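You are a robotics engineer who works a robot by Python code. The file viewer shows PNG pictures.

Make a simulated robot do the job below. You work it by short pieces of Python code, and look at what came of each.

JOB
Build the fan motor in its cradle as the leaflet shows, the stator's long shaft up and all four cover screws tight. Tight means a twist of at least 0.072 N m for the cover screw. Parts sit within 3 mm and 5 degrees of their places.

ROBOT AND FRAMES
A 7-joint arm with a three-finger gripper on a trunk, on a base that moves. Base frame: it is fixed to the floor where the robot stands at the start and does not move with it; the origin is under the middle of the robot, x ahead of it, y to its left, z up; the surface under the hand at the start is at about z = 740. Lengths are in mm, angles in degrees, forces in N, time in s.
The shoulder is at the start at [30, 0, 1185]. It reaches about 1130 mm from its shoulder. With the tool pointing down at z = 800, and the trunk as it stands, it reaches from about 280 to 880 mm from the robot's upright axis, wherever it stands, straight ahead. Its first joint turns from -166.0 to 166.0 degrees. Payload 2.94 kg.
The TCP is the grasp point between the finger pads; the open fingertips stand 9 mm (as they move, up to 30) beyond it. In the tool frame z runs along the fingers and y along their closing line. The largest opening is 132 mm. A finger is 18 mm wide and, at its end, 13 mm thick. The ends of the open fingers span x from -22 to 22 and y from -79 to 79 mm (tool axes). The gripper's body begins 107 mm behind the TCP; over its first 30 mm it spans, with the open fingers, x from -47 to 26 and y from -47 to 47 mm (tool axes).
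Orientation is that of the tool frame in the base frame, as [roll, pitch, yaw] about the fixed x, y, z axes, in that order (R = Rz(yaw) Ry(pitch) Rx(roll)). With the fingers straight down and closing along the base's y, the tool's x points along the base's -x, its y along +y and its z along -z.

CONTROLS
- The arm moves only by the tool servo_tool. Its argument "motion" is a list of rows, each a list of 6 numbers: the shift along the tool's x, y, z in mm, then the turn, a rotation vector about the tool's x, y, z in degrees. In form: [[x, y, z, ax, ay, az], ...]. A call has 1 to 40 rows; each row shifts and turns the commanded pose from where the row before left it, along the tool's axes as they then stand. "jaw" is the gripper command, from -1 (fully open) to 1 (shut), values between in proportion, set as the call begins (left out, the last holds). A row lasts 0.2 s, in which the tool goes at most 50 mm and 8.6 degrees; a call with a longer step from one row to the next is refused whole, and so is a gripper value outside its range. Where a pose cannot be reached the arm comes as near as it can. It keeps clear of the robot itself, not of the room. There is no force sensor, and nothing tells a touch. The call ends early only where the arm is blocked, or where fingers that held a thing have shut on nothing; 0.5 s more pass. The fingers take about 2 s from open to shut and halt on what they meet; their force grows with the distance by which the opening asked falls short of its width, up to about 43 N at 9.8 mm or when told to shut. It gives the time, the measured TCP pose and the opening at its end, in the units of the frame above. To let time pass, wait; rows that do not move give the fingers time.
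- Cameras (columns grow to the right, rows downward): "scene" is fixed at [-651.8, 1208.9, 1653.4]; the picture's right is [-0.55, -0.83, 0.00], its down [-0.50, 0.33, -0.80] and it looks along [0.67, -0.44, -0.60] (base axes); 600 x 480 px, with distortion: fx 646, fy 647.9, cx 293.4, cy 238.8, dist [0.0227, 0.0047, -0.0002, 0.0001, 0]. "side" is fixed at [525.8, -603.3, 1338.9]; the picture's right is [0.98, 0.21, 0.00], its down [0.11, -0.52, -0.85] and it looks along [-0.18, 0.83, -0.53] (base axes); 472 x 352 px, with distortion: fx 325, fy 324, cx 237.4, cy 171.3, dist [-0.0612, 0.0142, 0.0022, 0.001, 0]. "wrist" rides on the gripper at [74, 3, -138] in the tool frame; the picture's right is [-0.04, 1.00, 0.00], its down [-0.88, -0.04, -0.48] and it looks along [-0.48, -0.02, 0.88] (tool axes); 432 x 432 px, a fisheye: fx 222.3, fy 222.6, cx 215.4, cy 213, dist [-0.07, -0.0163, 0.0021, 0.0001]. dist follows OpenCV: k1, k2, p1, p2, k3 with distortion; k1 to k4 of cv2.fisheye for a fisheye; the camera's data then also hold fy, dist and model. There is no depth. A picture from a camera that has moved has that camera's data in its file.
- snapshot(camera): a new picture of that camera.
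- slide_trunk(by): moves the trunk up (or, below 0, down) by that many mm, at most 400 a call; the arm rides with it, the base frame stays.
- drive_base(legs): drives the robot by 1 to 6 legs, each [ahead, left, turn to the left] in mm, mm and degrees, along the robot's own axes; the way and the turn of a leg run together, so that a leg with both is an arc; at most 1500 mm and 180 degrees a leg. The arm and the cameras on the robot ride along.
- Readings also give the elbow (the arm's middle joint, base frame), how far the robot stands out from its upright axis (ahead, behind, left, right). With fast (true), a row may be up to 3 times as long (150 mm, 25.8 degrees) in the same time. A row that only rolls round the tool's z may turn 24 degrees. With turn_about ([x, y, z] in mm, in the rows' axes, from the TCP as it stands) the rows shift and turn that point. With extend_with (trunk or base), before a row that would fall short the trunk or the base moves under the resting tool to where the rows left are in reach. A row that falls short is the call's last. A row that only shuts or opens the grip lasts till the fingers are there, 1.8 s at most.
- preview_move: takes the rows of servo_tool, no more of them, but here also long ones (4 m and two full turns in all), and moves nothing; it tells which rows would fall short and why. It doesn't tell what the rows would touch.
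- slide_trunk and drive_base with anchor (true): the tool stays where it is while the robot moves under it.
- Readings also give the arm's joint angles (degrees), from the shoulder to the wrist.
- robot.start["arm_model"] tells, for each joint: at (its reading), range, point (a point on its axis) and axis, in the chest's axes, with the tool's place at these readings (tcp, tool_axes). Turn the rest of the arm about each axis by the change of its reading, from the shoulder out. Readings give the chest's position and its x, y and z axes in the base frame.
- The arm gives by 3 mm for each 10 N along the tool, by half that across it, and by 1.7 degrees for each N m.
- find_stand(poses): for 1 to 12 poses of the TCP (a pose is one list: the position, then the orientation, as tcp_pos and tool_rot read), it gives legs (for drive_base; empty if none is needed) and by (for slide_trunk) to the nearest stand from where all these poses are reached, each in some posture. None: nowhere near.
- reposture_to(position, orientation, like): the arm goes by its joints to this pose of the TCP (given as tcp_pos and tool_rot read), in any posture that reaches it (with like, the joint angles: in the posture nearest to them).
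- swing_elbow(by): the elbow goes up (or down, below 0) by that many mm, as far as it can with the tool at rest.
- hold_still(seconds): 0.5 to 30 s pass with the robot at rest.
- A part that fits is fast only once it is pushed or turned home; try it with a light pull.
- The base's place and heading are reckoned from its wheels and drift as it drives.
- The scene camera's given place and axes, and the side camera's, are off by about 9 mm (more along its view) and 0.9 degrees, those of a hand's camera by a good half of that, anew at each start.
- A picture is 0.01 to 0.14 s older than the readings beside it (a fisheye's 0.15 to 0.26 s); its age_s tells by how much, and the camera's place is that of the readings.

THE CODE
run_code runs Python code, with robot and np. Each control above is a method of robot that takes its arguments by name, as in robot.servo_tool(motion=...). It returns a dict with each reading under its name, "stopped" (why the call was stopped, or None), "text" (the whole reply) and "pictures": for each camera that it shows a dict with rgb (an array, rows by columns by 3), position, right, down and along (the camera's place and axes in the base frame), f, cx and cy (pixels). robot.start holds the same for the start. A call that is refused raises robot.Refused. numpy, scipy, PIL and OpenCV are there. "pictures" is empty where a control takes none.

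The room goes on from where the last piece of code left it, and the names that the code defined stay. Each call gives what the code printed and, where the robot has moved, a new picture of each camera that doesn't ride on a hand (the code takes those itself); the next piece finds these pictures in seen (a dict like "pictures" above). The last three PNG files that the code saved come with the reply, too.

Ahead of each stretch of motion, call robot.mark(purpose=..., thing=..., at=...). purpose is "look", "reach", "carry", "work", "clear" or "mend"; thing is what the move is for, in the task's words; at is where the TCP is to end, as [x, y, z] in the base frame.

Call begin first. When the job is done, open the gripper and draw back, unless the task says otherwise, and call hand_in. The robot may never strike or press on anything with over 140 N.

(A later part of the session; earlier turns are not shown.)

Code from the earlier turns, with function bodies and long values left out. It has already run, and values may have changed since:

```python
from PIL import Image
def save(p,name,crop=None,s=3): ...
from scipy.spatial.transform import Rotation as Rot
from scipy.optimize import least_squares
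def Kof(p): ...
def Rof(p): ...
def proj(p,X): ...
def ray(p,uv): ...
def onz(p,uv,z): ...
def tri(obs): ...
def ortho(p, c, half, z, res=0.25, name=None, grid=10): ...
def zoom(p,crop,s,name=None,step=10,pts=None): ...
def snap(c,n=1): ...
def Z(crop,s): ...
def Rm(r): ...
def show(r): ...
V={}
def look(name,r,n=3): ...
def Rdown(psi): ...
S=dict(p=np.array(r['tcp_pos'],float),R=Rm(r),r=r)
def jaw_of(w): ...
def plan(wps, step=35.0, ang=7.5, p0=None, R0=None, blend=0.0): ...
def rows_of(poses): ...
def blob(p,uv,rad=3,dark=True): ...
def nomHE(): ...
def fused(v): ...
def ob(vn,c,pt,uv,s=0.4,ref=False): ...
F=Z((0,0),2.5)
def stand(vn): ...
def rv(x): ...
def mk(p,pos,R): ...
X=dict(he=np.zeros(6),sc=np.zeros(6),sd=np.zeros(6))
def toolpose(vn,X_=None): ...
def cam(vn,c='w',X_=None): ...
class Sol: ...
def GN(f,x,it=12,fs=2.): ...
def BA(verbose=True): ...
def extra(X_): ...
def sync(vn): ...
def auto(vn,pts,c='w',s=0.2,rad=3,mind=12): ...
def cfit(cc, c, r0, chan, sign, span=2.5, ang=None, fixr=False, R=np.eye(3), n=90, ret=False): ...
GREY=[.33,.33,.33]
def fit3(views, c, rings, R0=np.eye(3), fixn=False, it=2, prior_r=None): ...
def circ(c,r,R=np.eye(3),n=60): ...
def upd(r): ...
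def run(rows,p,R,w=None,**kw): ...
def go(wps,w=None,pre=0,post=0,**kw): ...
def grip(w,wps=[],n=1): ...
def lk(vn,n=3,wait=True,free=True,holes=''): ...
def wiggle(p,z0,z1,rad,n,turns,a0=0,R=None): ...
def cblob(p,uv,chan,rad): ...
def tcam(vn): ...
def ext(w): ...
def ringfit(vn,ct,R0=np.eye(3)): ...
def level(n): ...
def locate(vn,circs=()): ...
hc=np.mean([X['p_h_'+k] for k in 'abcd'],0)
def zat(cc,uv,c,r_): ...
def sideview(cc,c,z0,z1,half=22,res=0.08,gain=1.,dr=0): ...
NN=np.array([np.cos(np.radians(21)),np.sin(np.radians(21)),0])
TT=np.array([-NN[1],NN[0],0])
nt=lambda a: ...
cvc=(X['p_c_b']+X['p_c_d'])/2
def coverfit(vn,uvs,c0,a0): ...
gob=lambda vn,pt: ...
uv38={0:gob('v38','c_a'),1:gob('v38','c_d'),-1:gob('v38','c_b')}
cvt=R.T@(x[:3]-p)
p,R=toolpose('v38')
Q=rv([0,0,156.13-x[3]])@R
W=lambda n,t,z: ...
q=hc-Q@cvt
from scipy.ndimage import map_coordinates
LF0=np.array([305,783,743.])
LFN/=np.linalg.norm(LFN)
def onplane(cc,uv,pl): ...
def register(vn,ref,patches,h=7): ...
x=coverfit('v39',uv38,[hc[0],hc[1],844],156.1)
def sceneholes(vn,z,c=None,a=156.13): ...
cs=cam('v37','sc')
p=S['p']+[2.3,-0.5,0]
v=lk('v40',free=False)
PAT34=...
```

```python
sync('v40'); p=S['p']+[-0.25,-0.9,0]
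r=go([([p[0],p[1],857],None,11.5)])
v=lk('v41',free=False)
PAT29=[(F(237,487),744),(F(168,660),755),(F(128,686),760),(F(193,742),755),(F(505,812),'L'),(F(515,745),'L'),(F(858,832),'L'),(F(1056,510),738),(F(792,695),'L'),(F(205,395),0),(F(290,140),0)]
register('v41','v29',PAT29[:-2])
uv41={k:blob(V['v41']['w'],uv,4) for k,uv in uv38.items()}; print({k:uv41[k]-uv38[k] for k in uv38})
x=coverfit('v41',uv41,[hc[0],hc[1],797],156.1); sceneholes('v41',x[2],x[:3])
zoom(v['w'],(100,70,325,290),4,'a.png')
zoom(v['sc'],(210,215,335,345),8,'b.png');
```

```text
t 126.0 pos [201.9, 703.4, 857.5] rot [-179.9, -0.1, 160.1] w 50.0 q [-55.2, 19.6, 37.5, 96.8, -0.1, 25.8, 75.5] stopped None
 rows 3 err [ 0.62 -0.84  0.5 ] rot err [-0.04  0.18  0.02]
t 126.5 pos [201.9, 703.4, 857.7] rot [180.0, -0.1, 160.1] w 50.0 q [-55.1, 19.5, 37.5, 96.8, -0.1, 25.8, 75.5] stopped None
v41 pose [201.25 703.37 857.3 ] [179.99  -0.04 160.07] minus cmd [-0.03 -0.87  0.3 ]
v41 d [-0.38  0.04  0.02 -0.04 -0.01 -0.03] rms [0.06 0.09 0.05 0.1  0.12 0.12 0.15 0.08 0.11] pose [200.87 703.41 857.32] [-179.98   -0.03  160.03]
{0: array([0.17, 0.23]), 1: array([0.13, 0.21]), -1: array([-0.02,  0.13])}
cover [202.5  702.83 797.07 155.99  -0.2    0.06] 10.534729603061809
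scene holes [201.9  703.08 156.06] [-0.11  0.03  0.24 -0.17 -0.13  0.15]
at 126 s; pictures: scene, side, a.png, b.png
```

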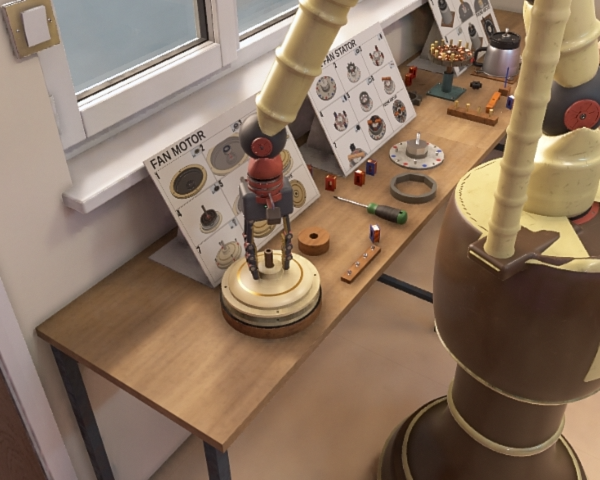

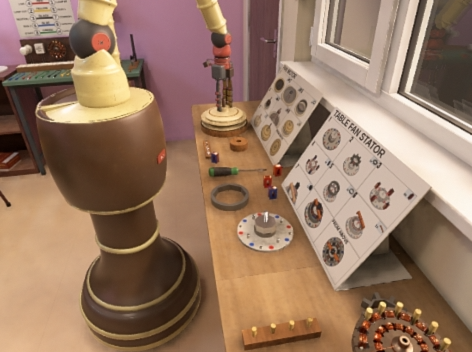

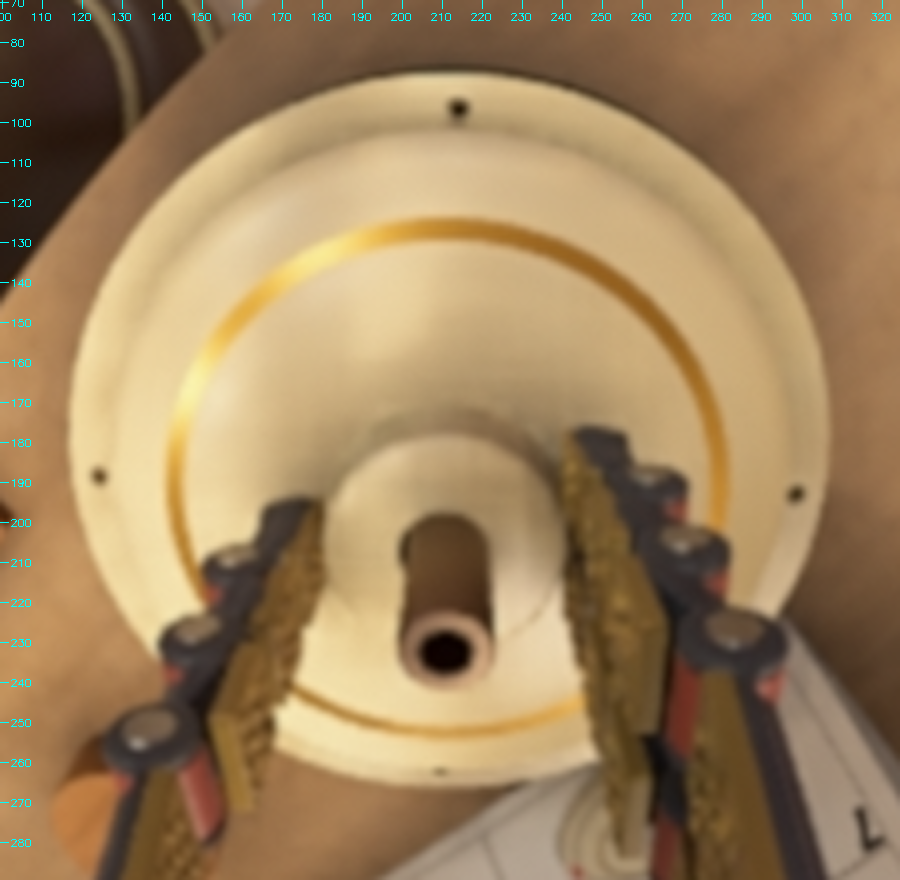

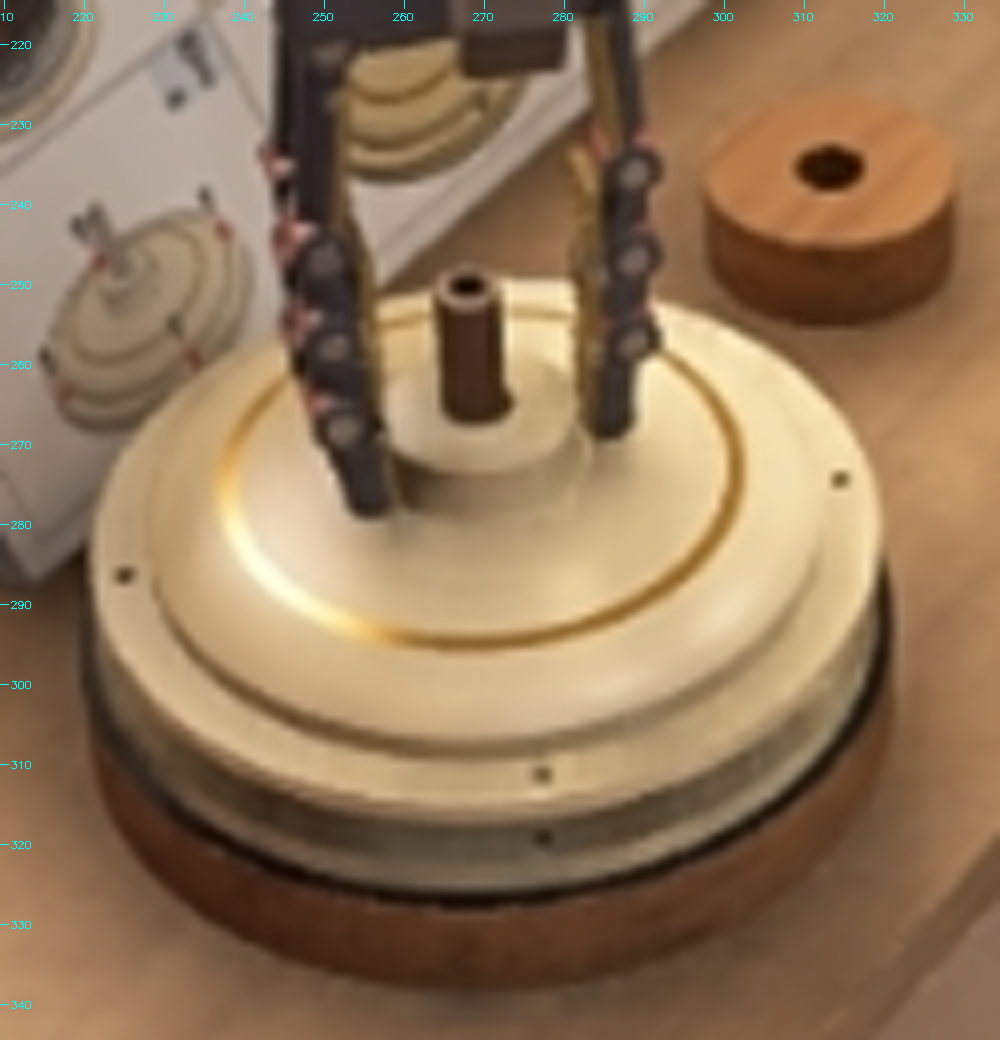

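```python
sync('v41'); p=S['p']+[0.45,0.75,0]
r=go([([p[0],p[1],855],None)]+wiggle(p,853.5,846,0.5,13,2,160)+[([p[0],p[1],842.5],None,1.2)])
v=lk('v42',free=False)
register('v42','v29',PAT29[:-2])
uv42={k:blob(V['v42']['w'],uv,4) for k,uv in uv38.items()}; print({k:uv42[k]-uv38[k] for k in uv38})
x=coverfit('v42',uv42,[hc[0],hc[1],783],156.1); sceneholes('v42',x[2],x[:3])
zoom(v['w'],(100,70,325,290),4,'a.png')
zoom(v['sc'],(210,215,335,345),8,'b.png');
```

```text
t 130.3 pos [201.6, 704.6, 844.1] rot [179.9, 0.0, 160.1] w 50.0 q [-55.1, 21.0, 38.2, 96.0, -0.2, 24.4, 75.6] stopped None
 rows 17 err [0.28 0.44 1.6 ] rot err [ 0.1  -0.06  0.07]
t 130.8 pos [201.6, 704.6, 844.1] rot [179.9, 0.0, 160.1] w 50.0 q [-55.1, 21.0, 38.1, 96.0, -0.1, 24.4, 75.5] stopped None
v42 pose [202.04 704.91 843.53] [179.84   0.03 160.06] minus cmd [0.71 0.75 1.03]
v42 d [-0.13 -0.71 -0.17  0.07 -0.05 -0.02] rms [0.1  0.12 0.1  0.11 1.1  0.11 0.78 0.97 0.09] pose [201.91 704.2  843.35] [179.76   0.05 160.04]
{0: array([-0.11, -0.69]), 1: array([ 0.06, -0.09]), -1: array([-0.21, -0.09])}
cover [203.12 703.88 783.3  155.98  -0.03   0.02] 0.7199547743177614
scene holes [203.37 704.24 155.93] [ 0.51 -0.27 -1.05  0.47  0.54 -0.21]
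at 131 s; pictures: scene, side, a.png, b.png
```

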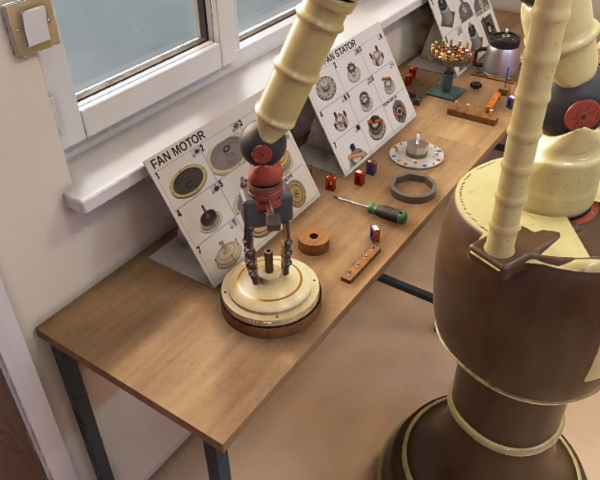

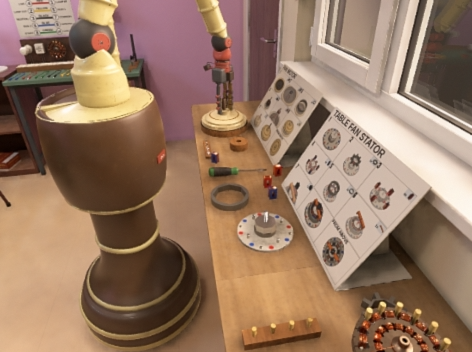

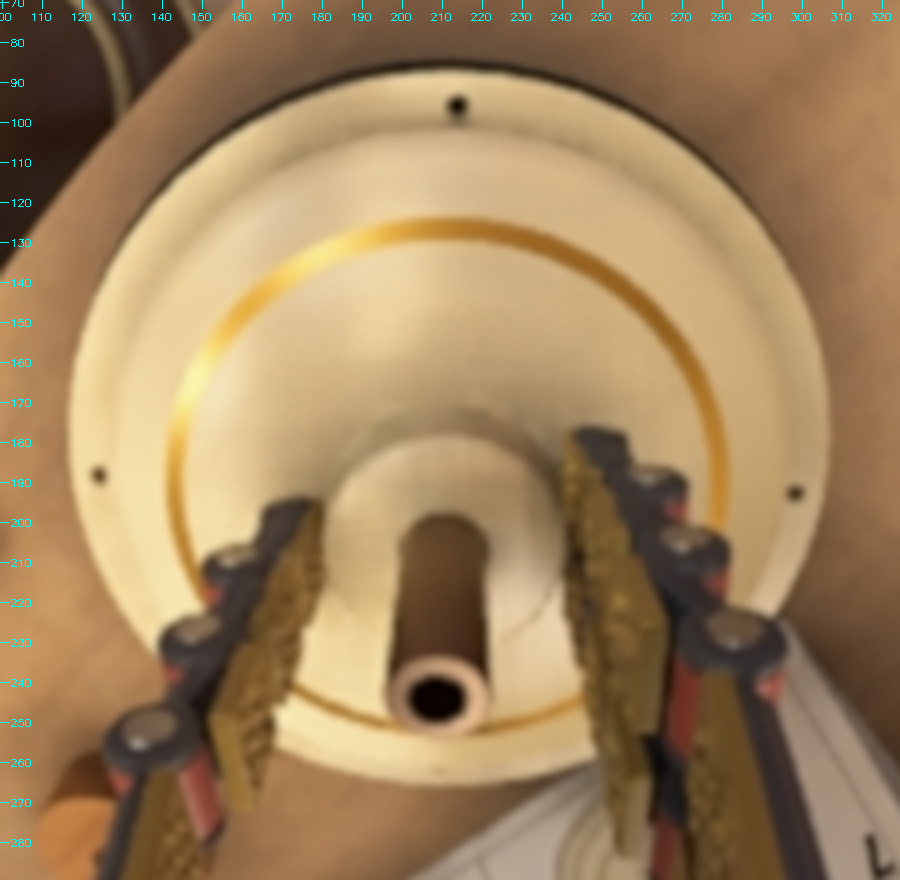

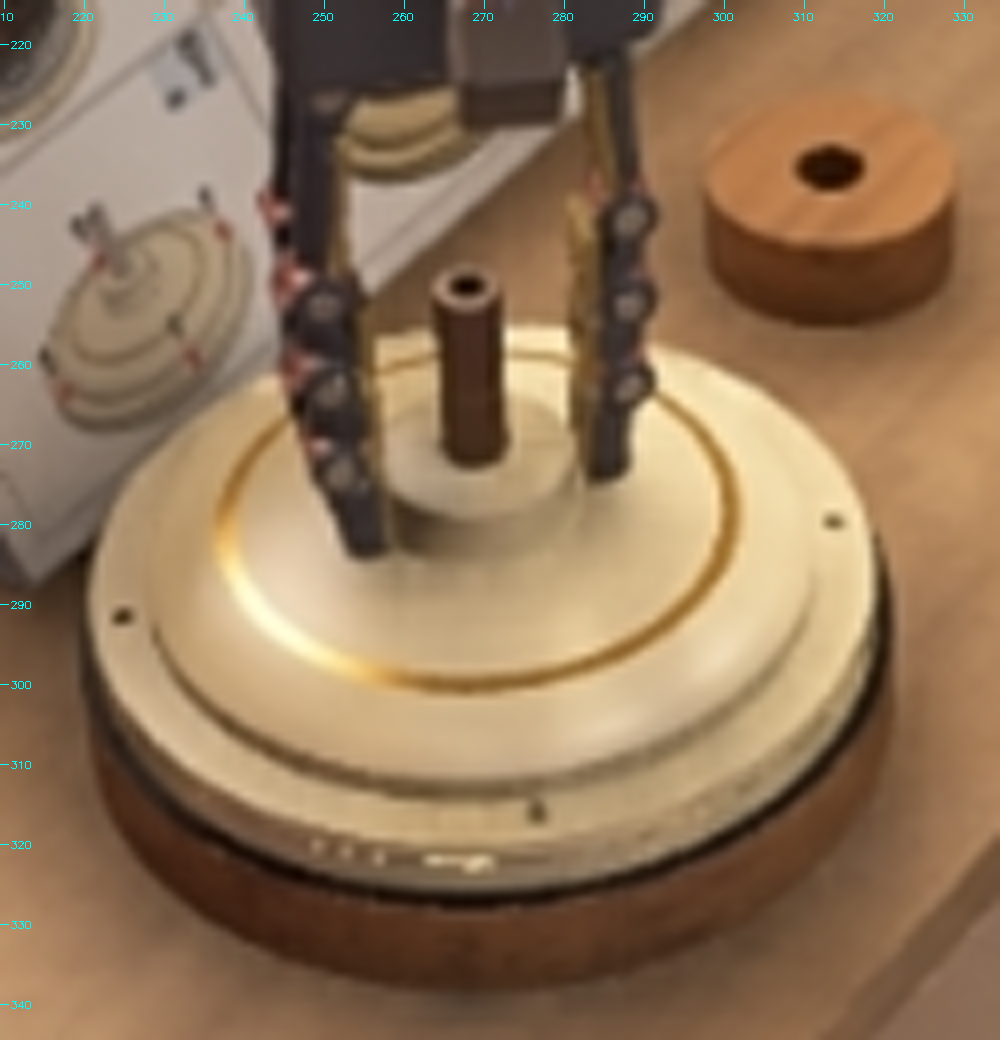

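```python
robot.mark(purpose='work',thing='top cover',at=[hc[0],hc[1],839])
p=S['p']+[-0.35,-0.4,0]; Q=rv([0,0,0.1])@S['R']
r=go([([p[0],p[1],841],Q),([p[0],p[1],832],None,1.8)])
v=lk('v43',free=False)
PAT36=[]
for uv,pl in PAT29[:-2]:
    u=proj(cam('v36'),onplane(cam('v29'),[uv],pl))[0]; PAT36.append((u,pl))
PAT36=[PAT36[i] for i in(0,1,2,3,5,8)]+[(proj(cam('v36'),[[304.8,522.8,768]])[0],768)]
register('v43','v36',PAT36)
uv43={k:blob(V['v43']['w'],uv,4) for k,uv in uv38.items()}; print({k:uv43[k]-uv38[k] for k in uv38})
x=coverfit('v43',uv43,[hc[0],hc[1],780],156.1); sceneholes('v43',x[2],x[:3])
Image.fromarray(np.hstack([ortho(cam(k),X['p_h_c'],12,z,0.05,grid=5) for k,z in(('v36',776.2),('v43',778))])).save('c.png')
zoom(v['w'],(100,70,325,290),4,'a.png')
zoom(v['sc'],(210,215,335,345),8,'b.png');
```

```text
t 132.0 pos [202.5, 704.2, 841.9] rot [179.7, 0.1, 160.0] w 50.0 q [-55.1, 21.4, 38.2, 95.6, -0.1, 24.3, 75.4] stopped None
 rows 6 err [1.53 0.44 9.9 ] rot err [ 0.25 -0.23 -0.13]
t 132.5 pos [202.5, 704.2, 841.8] rot [179.8, 0.1, 160.0] w 50.0 q [-55.1, 21.6, 38.1, 95.4, 0.0, 24.6, 75.4] stopped None
v43 pose [202.49 703.55 841.91] [179.78   0.1  160.  ] minus cmd [ 1.51 -0.21  9.91]
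v43 d [-0.11  0.77 -0.14  0.03  0.07 -0.08] rms [0.13 0.1  0.1  0.07 0.09 0.07 1.08] pose [202.38 704.32 841.76] [179.78   0.03 159.92]
{0: array([ 0.03, -0.41]), 1: array([0.1 , 0.09]), -1: array([-0.03, -0.01])}
cover [203.77 704.06 781.81 155.88  -0.06   0.03] 0.5636961336268487
scene holes [203.58 703.71 155.71] [-0.11  0.02  0.12  0.14 -0.   -0.16]
at 133 s; pictures: scene, side, c.png, a.png, b.png
```

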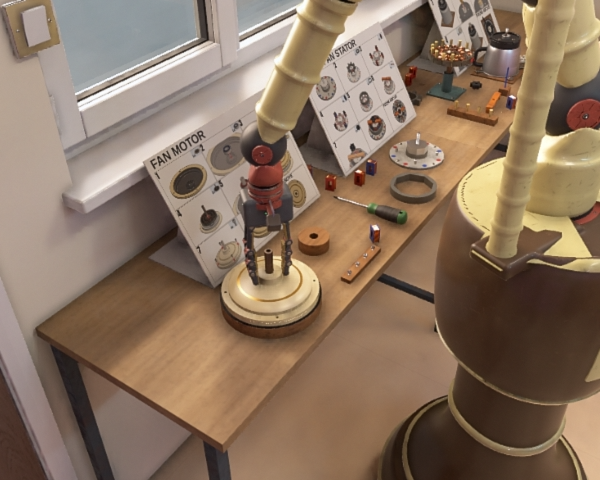

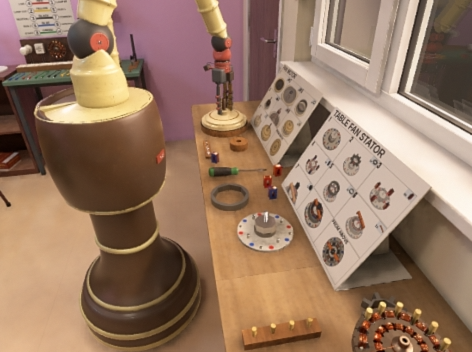

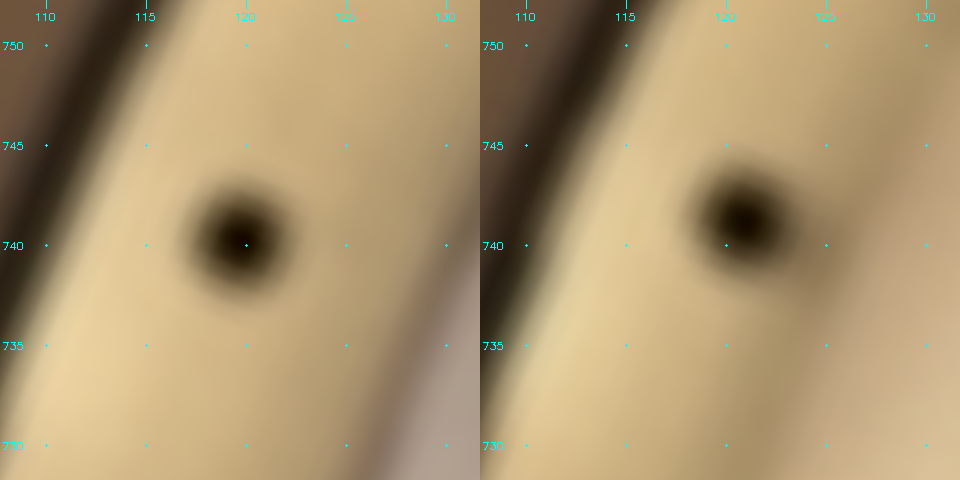

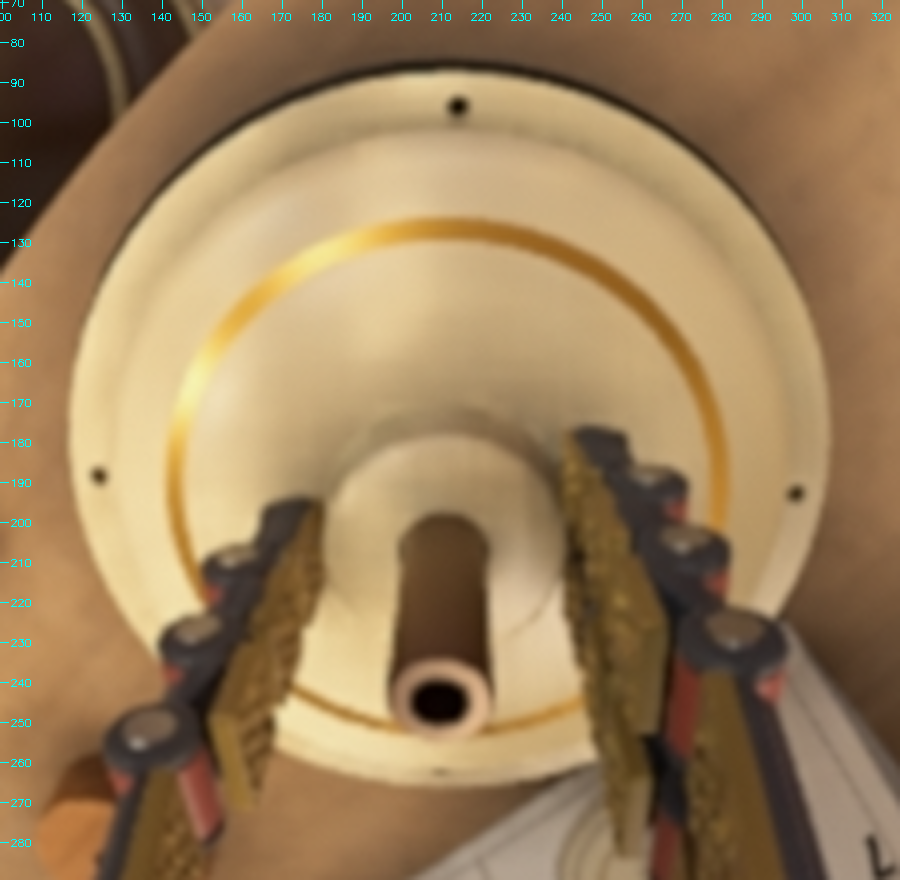

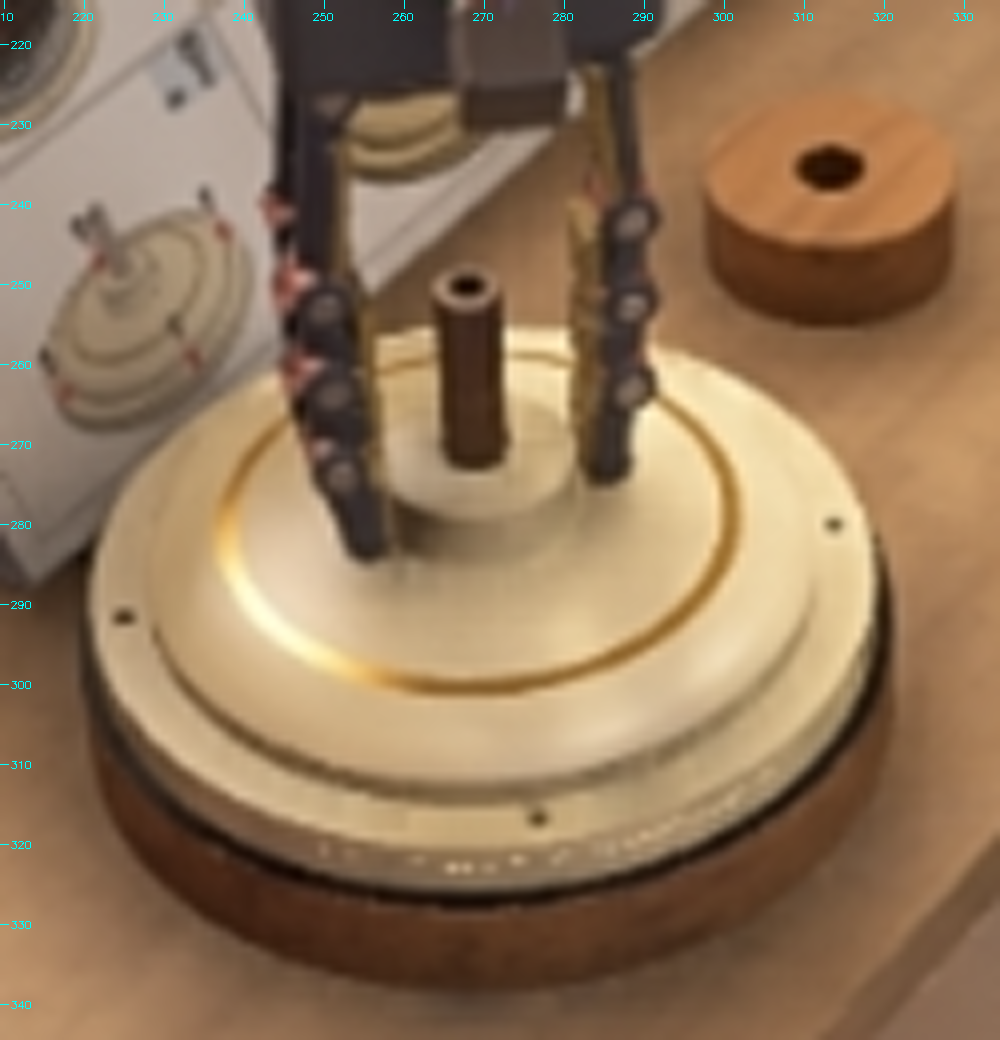

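```python
p=S['p']; Q=rv([0,0,0.2])@S['R']
r=go([([p[0]+0.3,p[1]-0.15,841.3],None,4.5),([p[0]+0.3,p[1]-0.15,841.3],Q),([p[0]+0.3,p[1]-0.15,839.5],Q,1)])
v=lk('v44',free=False)
PAT36=PAT36[:-1]
def covercheck(vn):
    register(vn,'v36',PAT36)
    uv_={k:blob(V[vn]['w'],uv,4) for k,uv in uv38.items()}
    x=coverfit(vn,uv_,[hc[0],hc[1],782],156.1); sceneholes(vn,782.2,x[:3])
    Image.fromarray(np.hstack([ortho(cam(k),X['p_h_c'],16,z,0.07,grid=5) for k,z in(('v36',776.2),('v43',780),(vn,780))])).save('c.png'); return x
x=covercheck('v44')
zoom(v['sc'],(210,215,335,345),8,'b.png');
```

```text
t 133.8 pos [202.6, 704.2, 841.8] rot [179.9, 0.1, 160.2] w 50.0 q [-55.1, 21.1, 38.2, 95.9, -0.1, 24.3, 75.5] stopped None
 rows 6 err [1.33 0.59 2.3 ] rot err [ 0.07 -0.16 -0.13]
t 134.3 pos [202.7, 704.3, 841.8] rot [179.8, 0.1, 160.2] w 50.0 q [-55.1, 21.2, 38.2, 95.8, -0.1, 24.3, 75.5] stopped None
v44 pose [202.66 703.63 841.87] [179.79   0.11 160.11] minus cmd [1.39 0.02 2.37]
v44 d [-0.82  0.45 -0.07  0.03  0.03 -0.13] rms [0.13 0.09 0.08 0.09 0.08 0.08] pose [201.84 704.08 841.81] [179.77   0.07 159.99]
cover [203.3  703.95 781.83 155.99   0.    -0.  ] 0.0231613202945652
scene holes [203.48 704.08 155.77] [-0.2  -0.01  0.19  0.22  0.01 -0.21]
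at 134 s; pictures: scene, side, c.png, b.png
```

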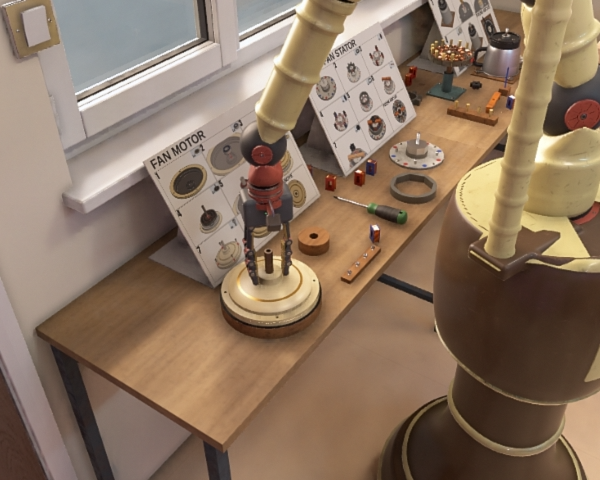

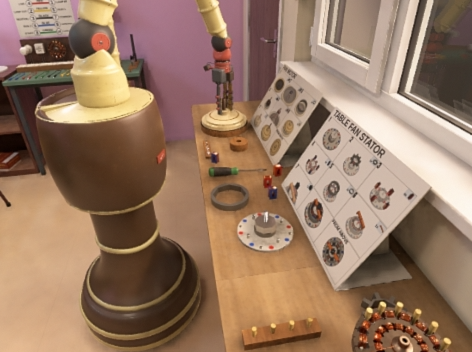

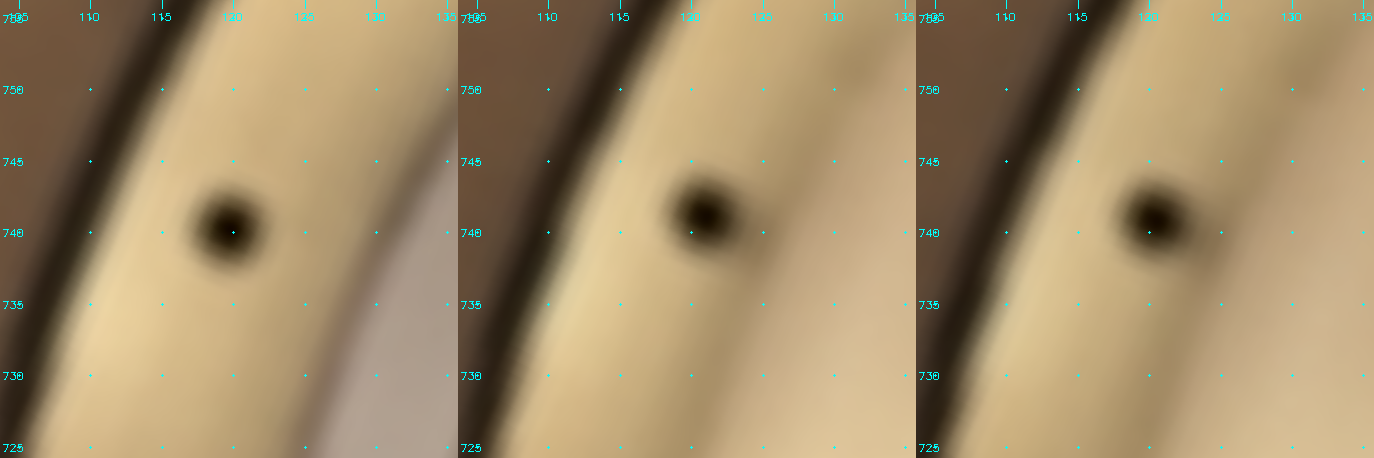

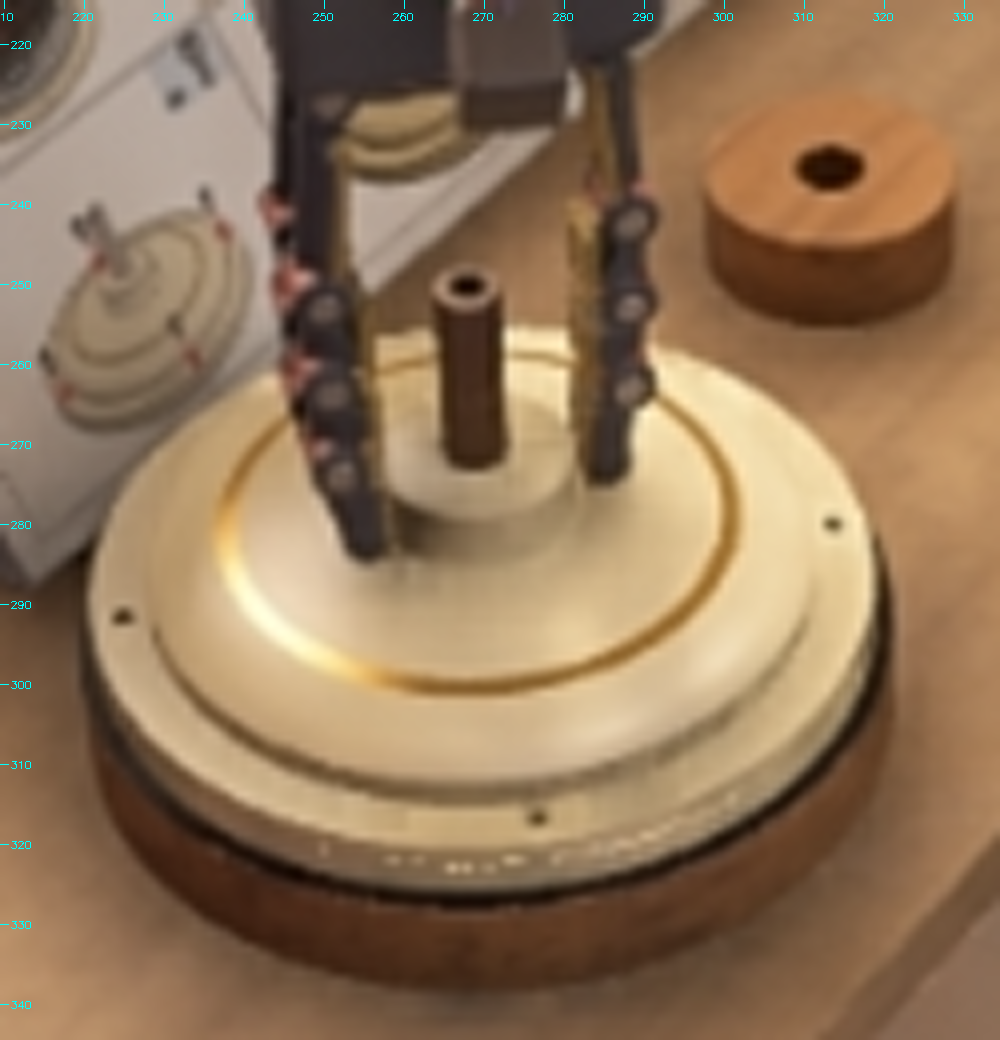

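```python
p=S['p']; Q=rv([0,0,0.2])@S['R']
r=go([([p[0]-0.3,p[1]-0.3,842.0],Q),([p[0]-0.7,p[1]-0.65,842.0],None),([p[0]-0.7,p[1]-0.65,842.0],None),([p[0]-0.7,p[1]-0.65,840],None,1)])
v=lk('v45',free=False)
x=covercheck('v45')
zoom(v['sc'],(210,215,335,345),8,'b.png');
```

```text
t 135.4 pos [202.4, 703.7, 841.7] rot [179.7, 0.0, 160.5] w 50.0 q [-55.0, 20.9, 38.3, 96.1, 0.1, 24.1, 74.8] stopped None
 rows 5 err [1.83 0.74 1.7 ] rot err [ 0.29 -0.13 -0.03]
t 135.9 pos [201.6, 702.7, 842.1] rot [179.7, 0.1, 160.5] w 50.0 q [-55.0, 21.0, 38.3, 96.1, 0.0, 24.2, 74.8] stopped None
v45 pose [201.87 702.66 841.81] [179.67   0.07 160.5 ] minus cmd [ 1.3  -0.3   1.81]
v45 d [-0.31  0.76 -0.01 -0.05  0.09  0.  ] rms [0.11 0.12 0.07 0.08 0.11 0.07] pose [201.56 703.42 841.8 ] [179.75   0.   160.5 ]
cover [202.95 703.29 781.9  156.45  -0.02   0.  ] 0.4121207999003861
scene holes [202.77 703.45 156.24] [ 0.   -0.03 -0.07  0.11  0.06 -0.08]
at 136 s; pictures: scene, side, c.png, b.png
```

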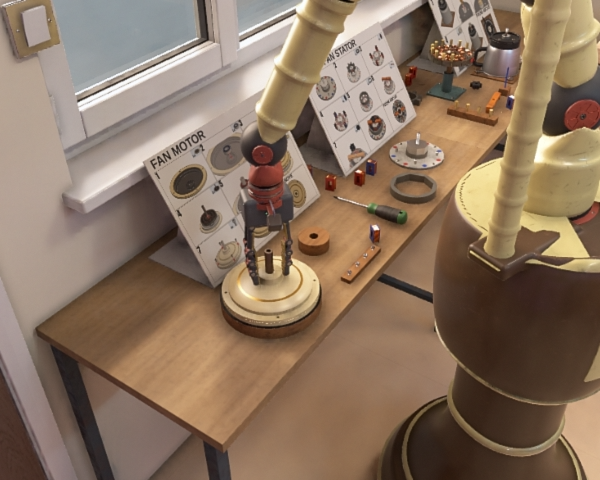

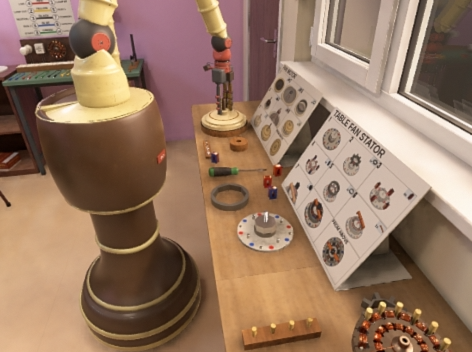

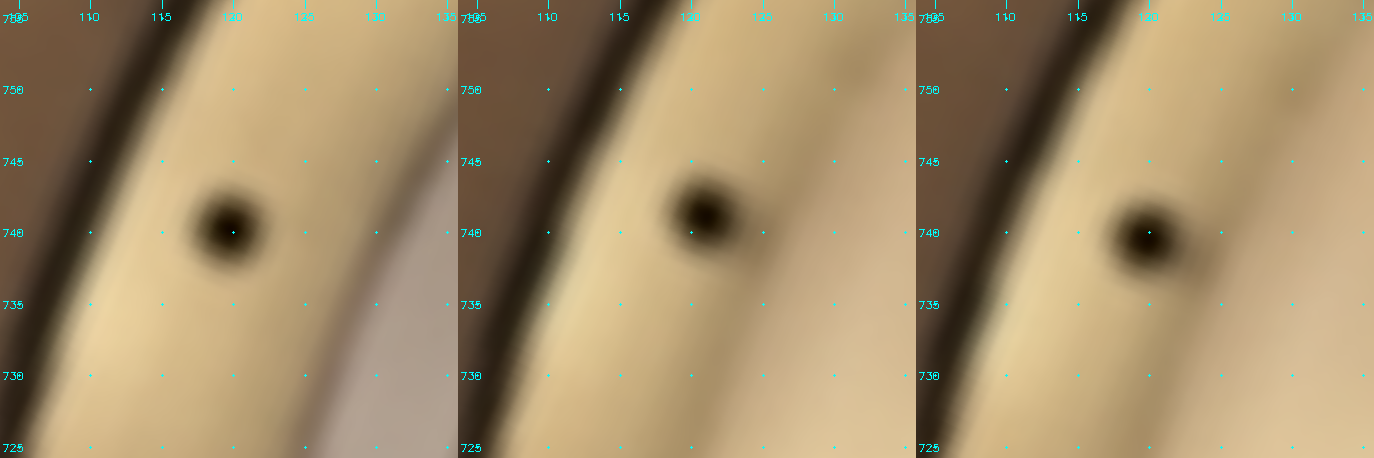

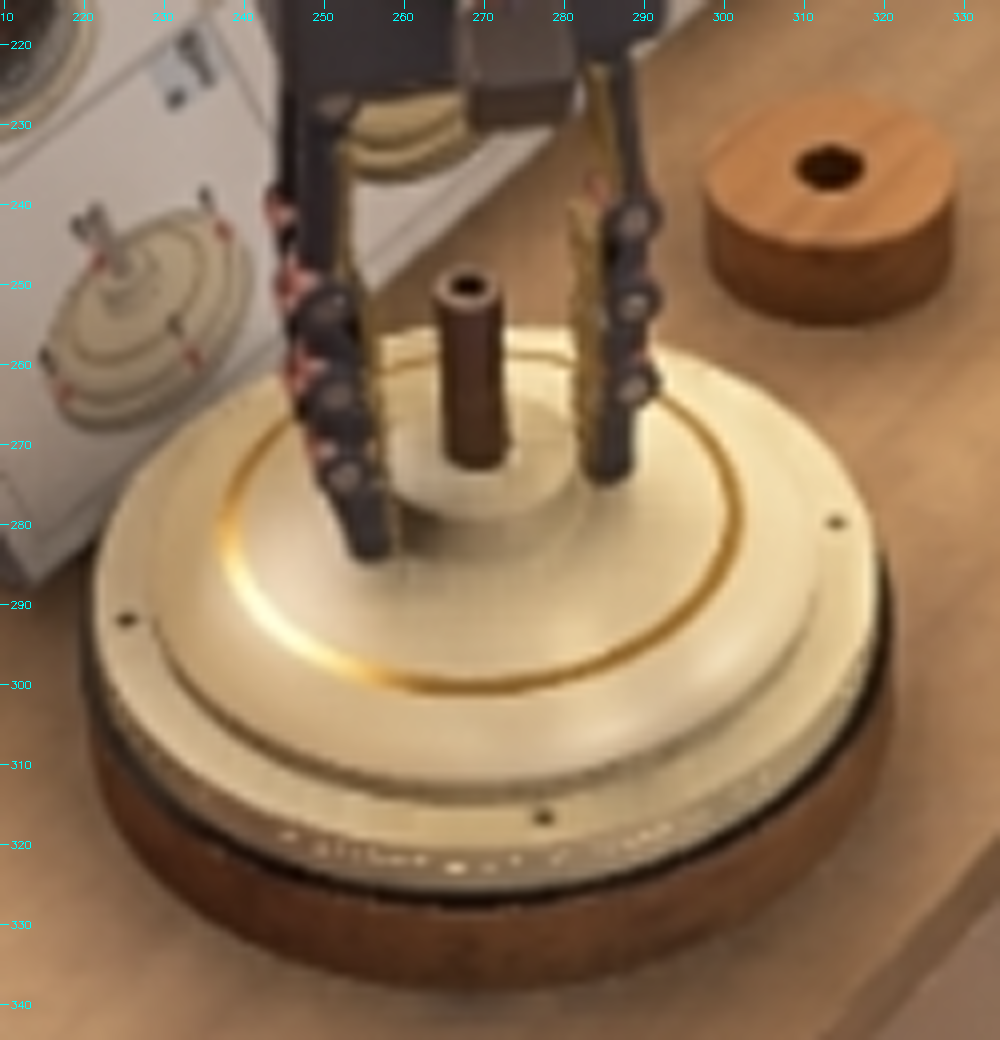

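```python
p=S['p']; Q=rv([0,0,-0.3])@S['R']
r=go([([p[0],p[1]+0.1,841.7],None),([p[0],p[1]+0.1,841.7],Q),([p[0],p[1]+0.1,841.2],None)])
v=lk('v46',free=False)
x=covercheck('v46')
```

```text
t 136.7 pos [201.1, 702.7, 842.1] rot [179.8, 0.1, 160.3] w 50.0 q [-55.2, 20.8, 38.3, 96.2, -0.2, 24.0, 75.1] stopped None
 rows 3 err [ 0.53 -0.36  0.9 ] rot err [ 0.16 -0.19  0.07]
t 137.2 pos [201.4, 704.1, 843.1] rot [179.8, 0.1, 160.5] w 50.0 q [-55.2, 20.8, 38.3, 96.2, -0.2, 24.0, 75.2] stopped None
v46 pose [201.41 704.01 843.02] [179.76   0.11 160.44] minus cmd [0.84 0.95 1.82]
v46 d [-0.19 -0.45 -1.2   0.    0.08 -0.02] rms [0.1  0.12 0.08 0.1  0.09 0.07] pose [201.21 703.56 841.82] [179.79   0.03 160.42]
cover [202.61 703.38 781.87 156.38  -0.03   0.01] 0.18478858760394268
scene holes [202.13 703.44 156.21] [ 0.11 -0.12 -0.24  0.03  0.13  0.08]
at 137 s; pictures: scene, side, c.png
```

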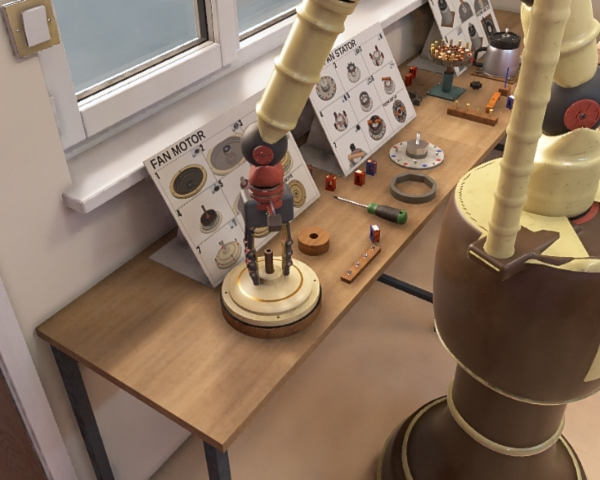

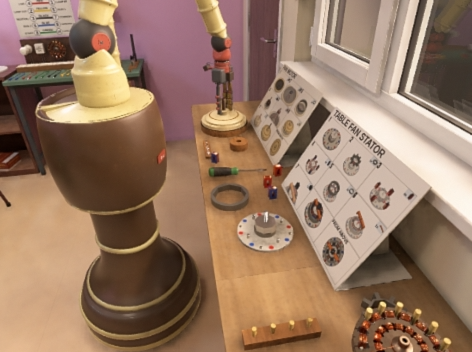

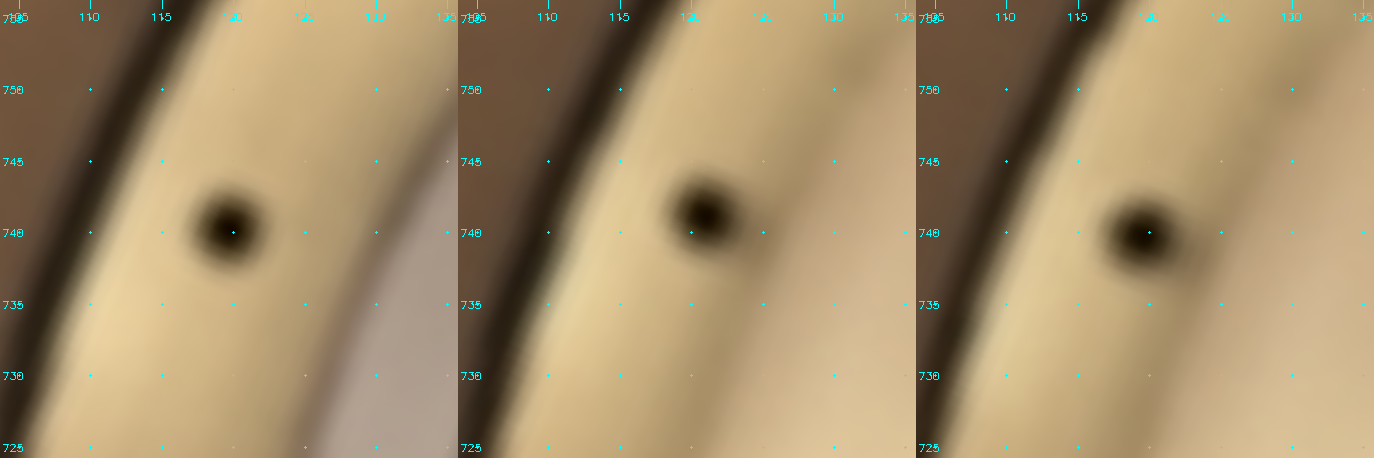

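```python
p=S['p']; Q=rv([0,0,-0.2])@S['R']
r=go([([p[0]+0.3,p[1]+0.15,841.2],Q)])
robot.mark(purpose='clear',thing='top cover',at=[hc[0],hc[1],925])
r=grip(60)
v=lk('v47',free=False)
x=covercheck('v47'); cv=x.copy()
GOLD=[0,0,1]
c,Rb,rs=fit3([cam('v47'),cam('v47','sc')],[hc[0],hc[1],800],[(65,GOLD,1,2.5),(62,GOLD,-1,2.5)],fixn=True,it=3)
Image.fromarray(np.hstack([sideview(cam(k),cvc,700,860,110,0.3,1.2) for k in('v3','v23')])).save('a.png')
ims=[]
for k in('v10','v21','v23','v35'): ims.append(sideview(cam(k),X['p_s1'],715,775,20,0.1,1.3))
Image.fromarray(np.hstack(ims)).save('b.png')
for k in('v3','v23'):
    d=cam(k)['position']-cvc; print(k,d,np.degrees(np.arctan2(d[2],np.hypot(*d[:2]))))
for k in('v10','v21','v23','v35'):
    d=cam(k)['position']-X['p_s1']; print(k,d,np.degrees(np.arctan2(d[2],np.hypot(*d[:2]))))
```

```text
t 137.7 pos [201.5, 704.1, 843.2] rot [179.8, 0.1, 160.1] w 50.0 q [-55.1, 20.9, 38.3, 96.1, -0.1, 24.1, 75.5] stopped None
 rows 1 err [0.63 0.89 2.  ] rot err [ 0.16 -0.19  0.07]
t 138.7 pos [201.9, 703.7, 843.0] rot [179.7, 0.1, 159.9] w 59.6 q [-55.1, 21.0, 38.3, 96.0, 0.0, 24.2, 75.4] stopped None
 rows 1 err [1.03 0.49 1.8 ] rot err [ 0.25 -0.23 -0.13]
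t 139.2 pos [201.9, 703.8, 842.8] rot [179.7, 0.1, 159.9] w 59.6 q [-55.1, 21.0, 38.3, 96.0, 0.0, 24.2, 75.4] stopped None
v47 pose [201.76 703.92 842.34] [179.76   0.08 159.93] minus cmd [0.89 0.71 1.14]
v47 d [-0.3  -0.72 -0.91 -0.03  0.1  -0.01] rms [0.12 0.09 0.07 0.07 0.1  0.09] pose [201.46 703.19 841.43] [179.82   0.   159.92]
cover [202.56 703.42 781.79 155.89   0.04  -0.01] 0.4506107954934905
scene holes [202.41 703.27 155.75] [-0.18 -0.08  0.13  0.15  0.04 -0.07]
c [202.68 703.38 800.49] tilt(deg to +x,+y) [-0.  0.] r [65.59 61.1 ] res 0.23
v3 [-251.35  -50.4   170.98] 33.70205433674158
v23 [-204.99 -226.22  193.94] 32.427387063858625
v10 [-74.29 130.45 200.1 ] 53.12166670106283
v21 [-72.75 174.38 193.97] 45.75222555318265
v23 [-38.17 212.68 184.23] 40.451219738117004
v35 [-39.06 212.43 223.39] 45.965472823703855
at 139 s; pictures: scene, side, c.png, a.png, b.png
```

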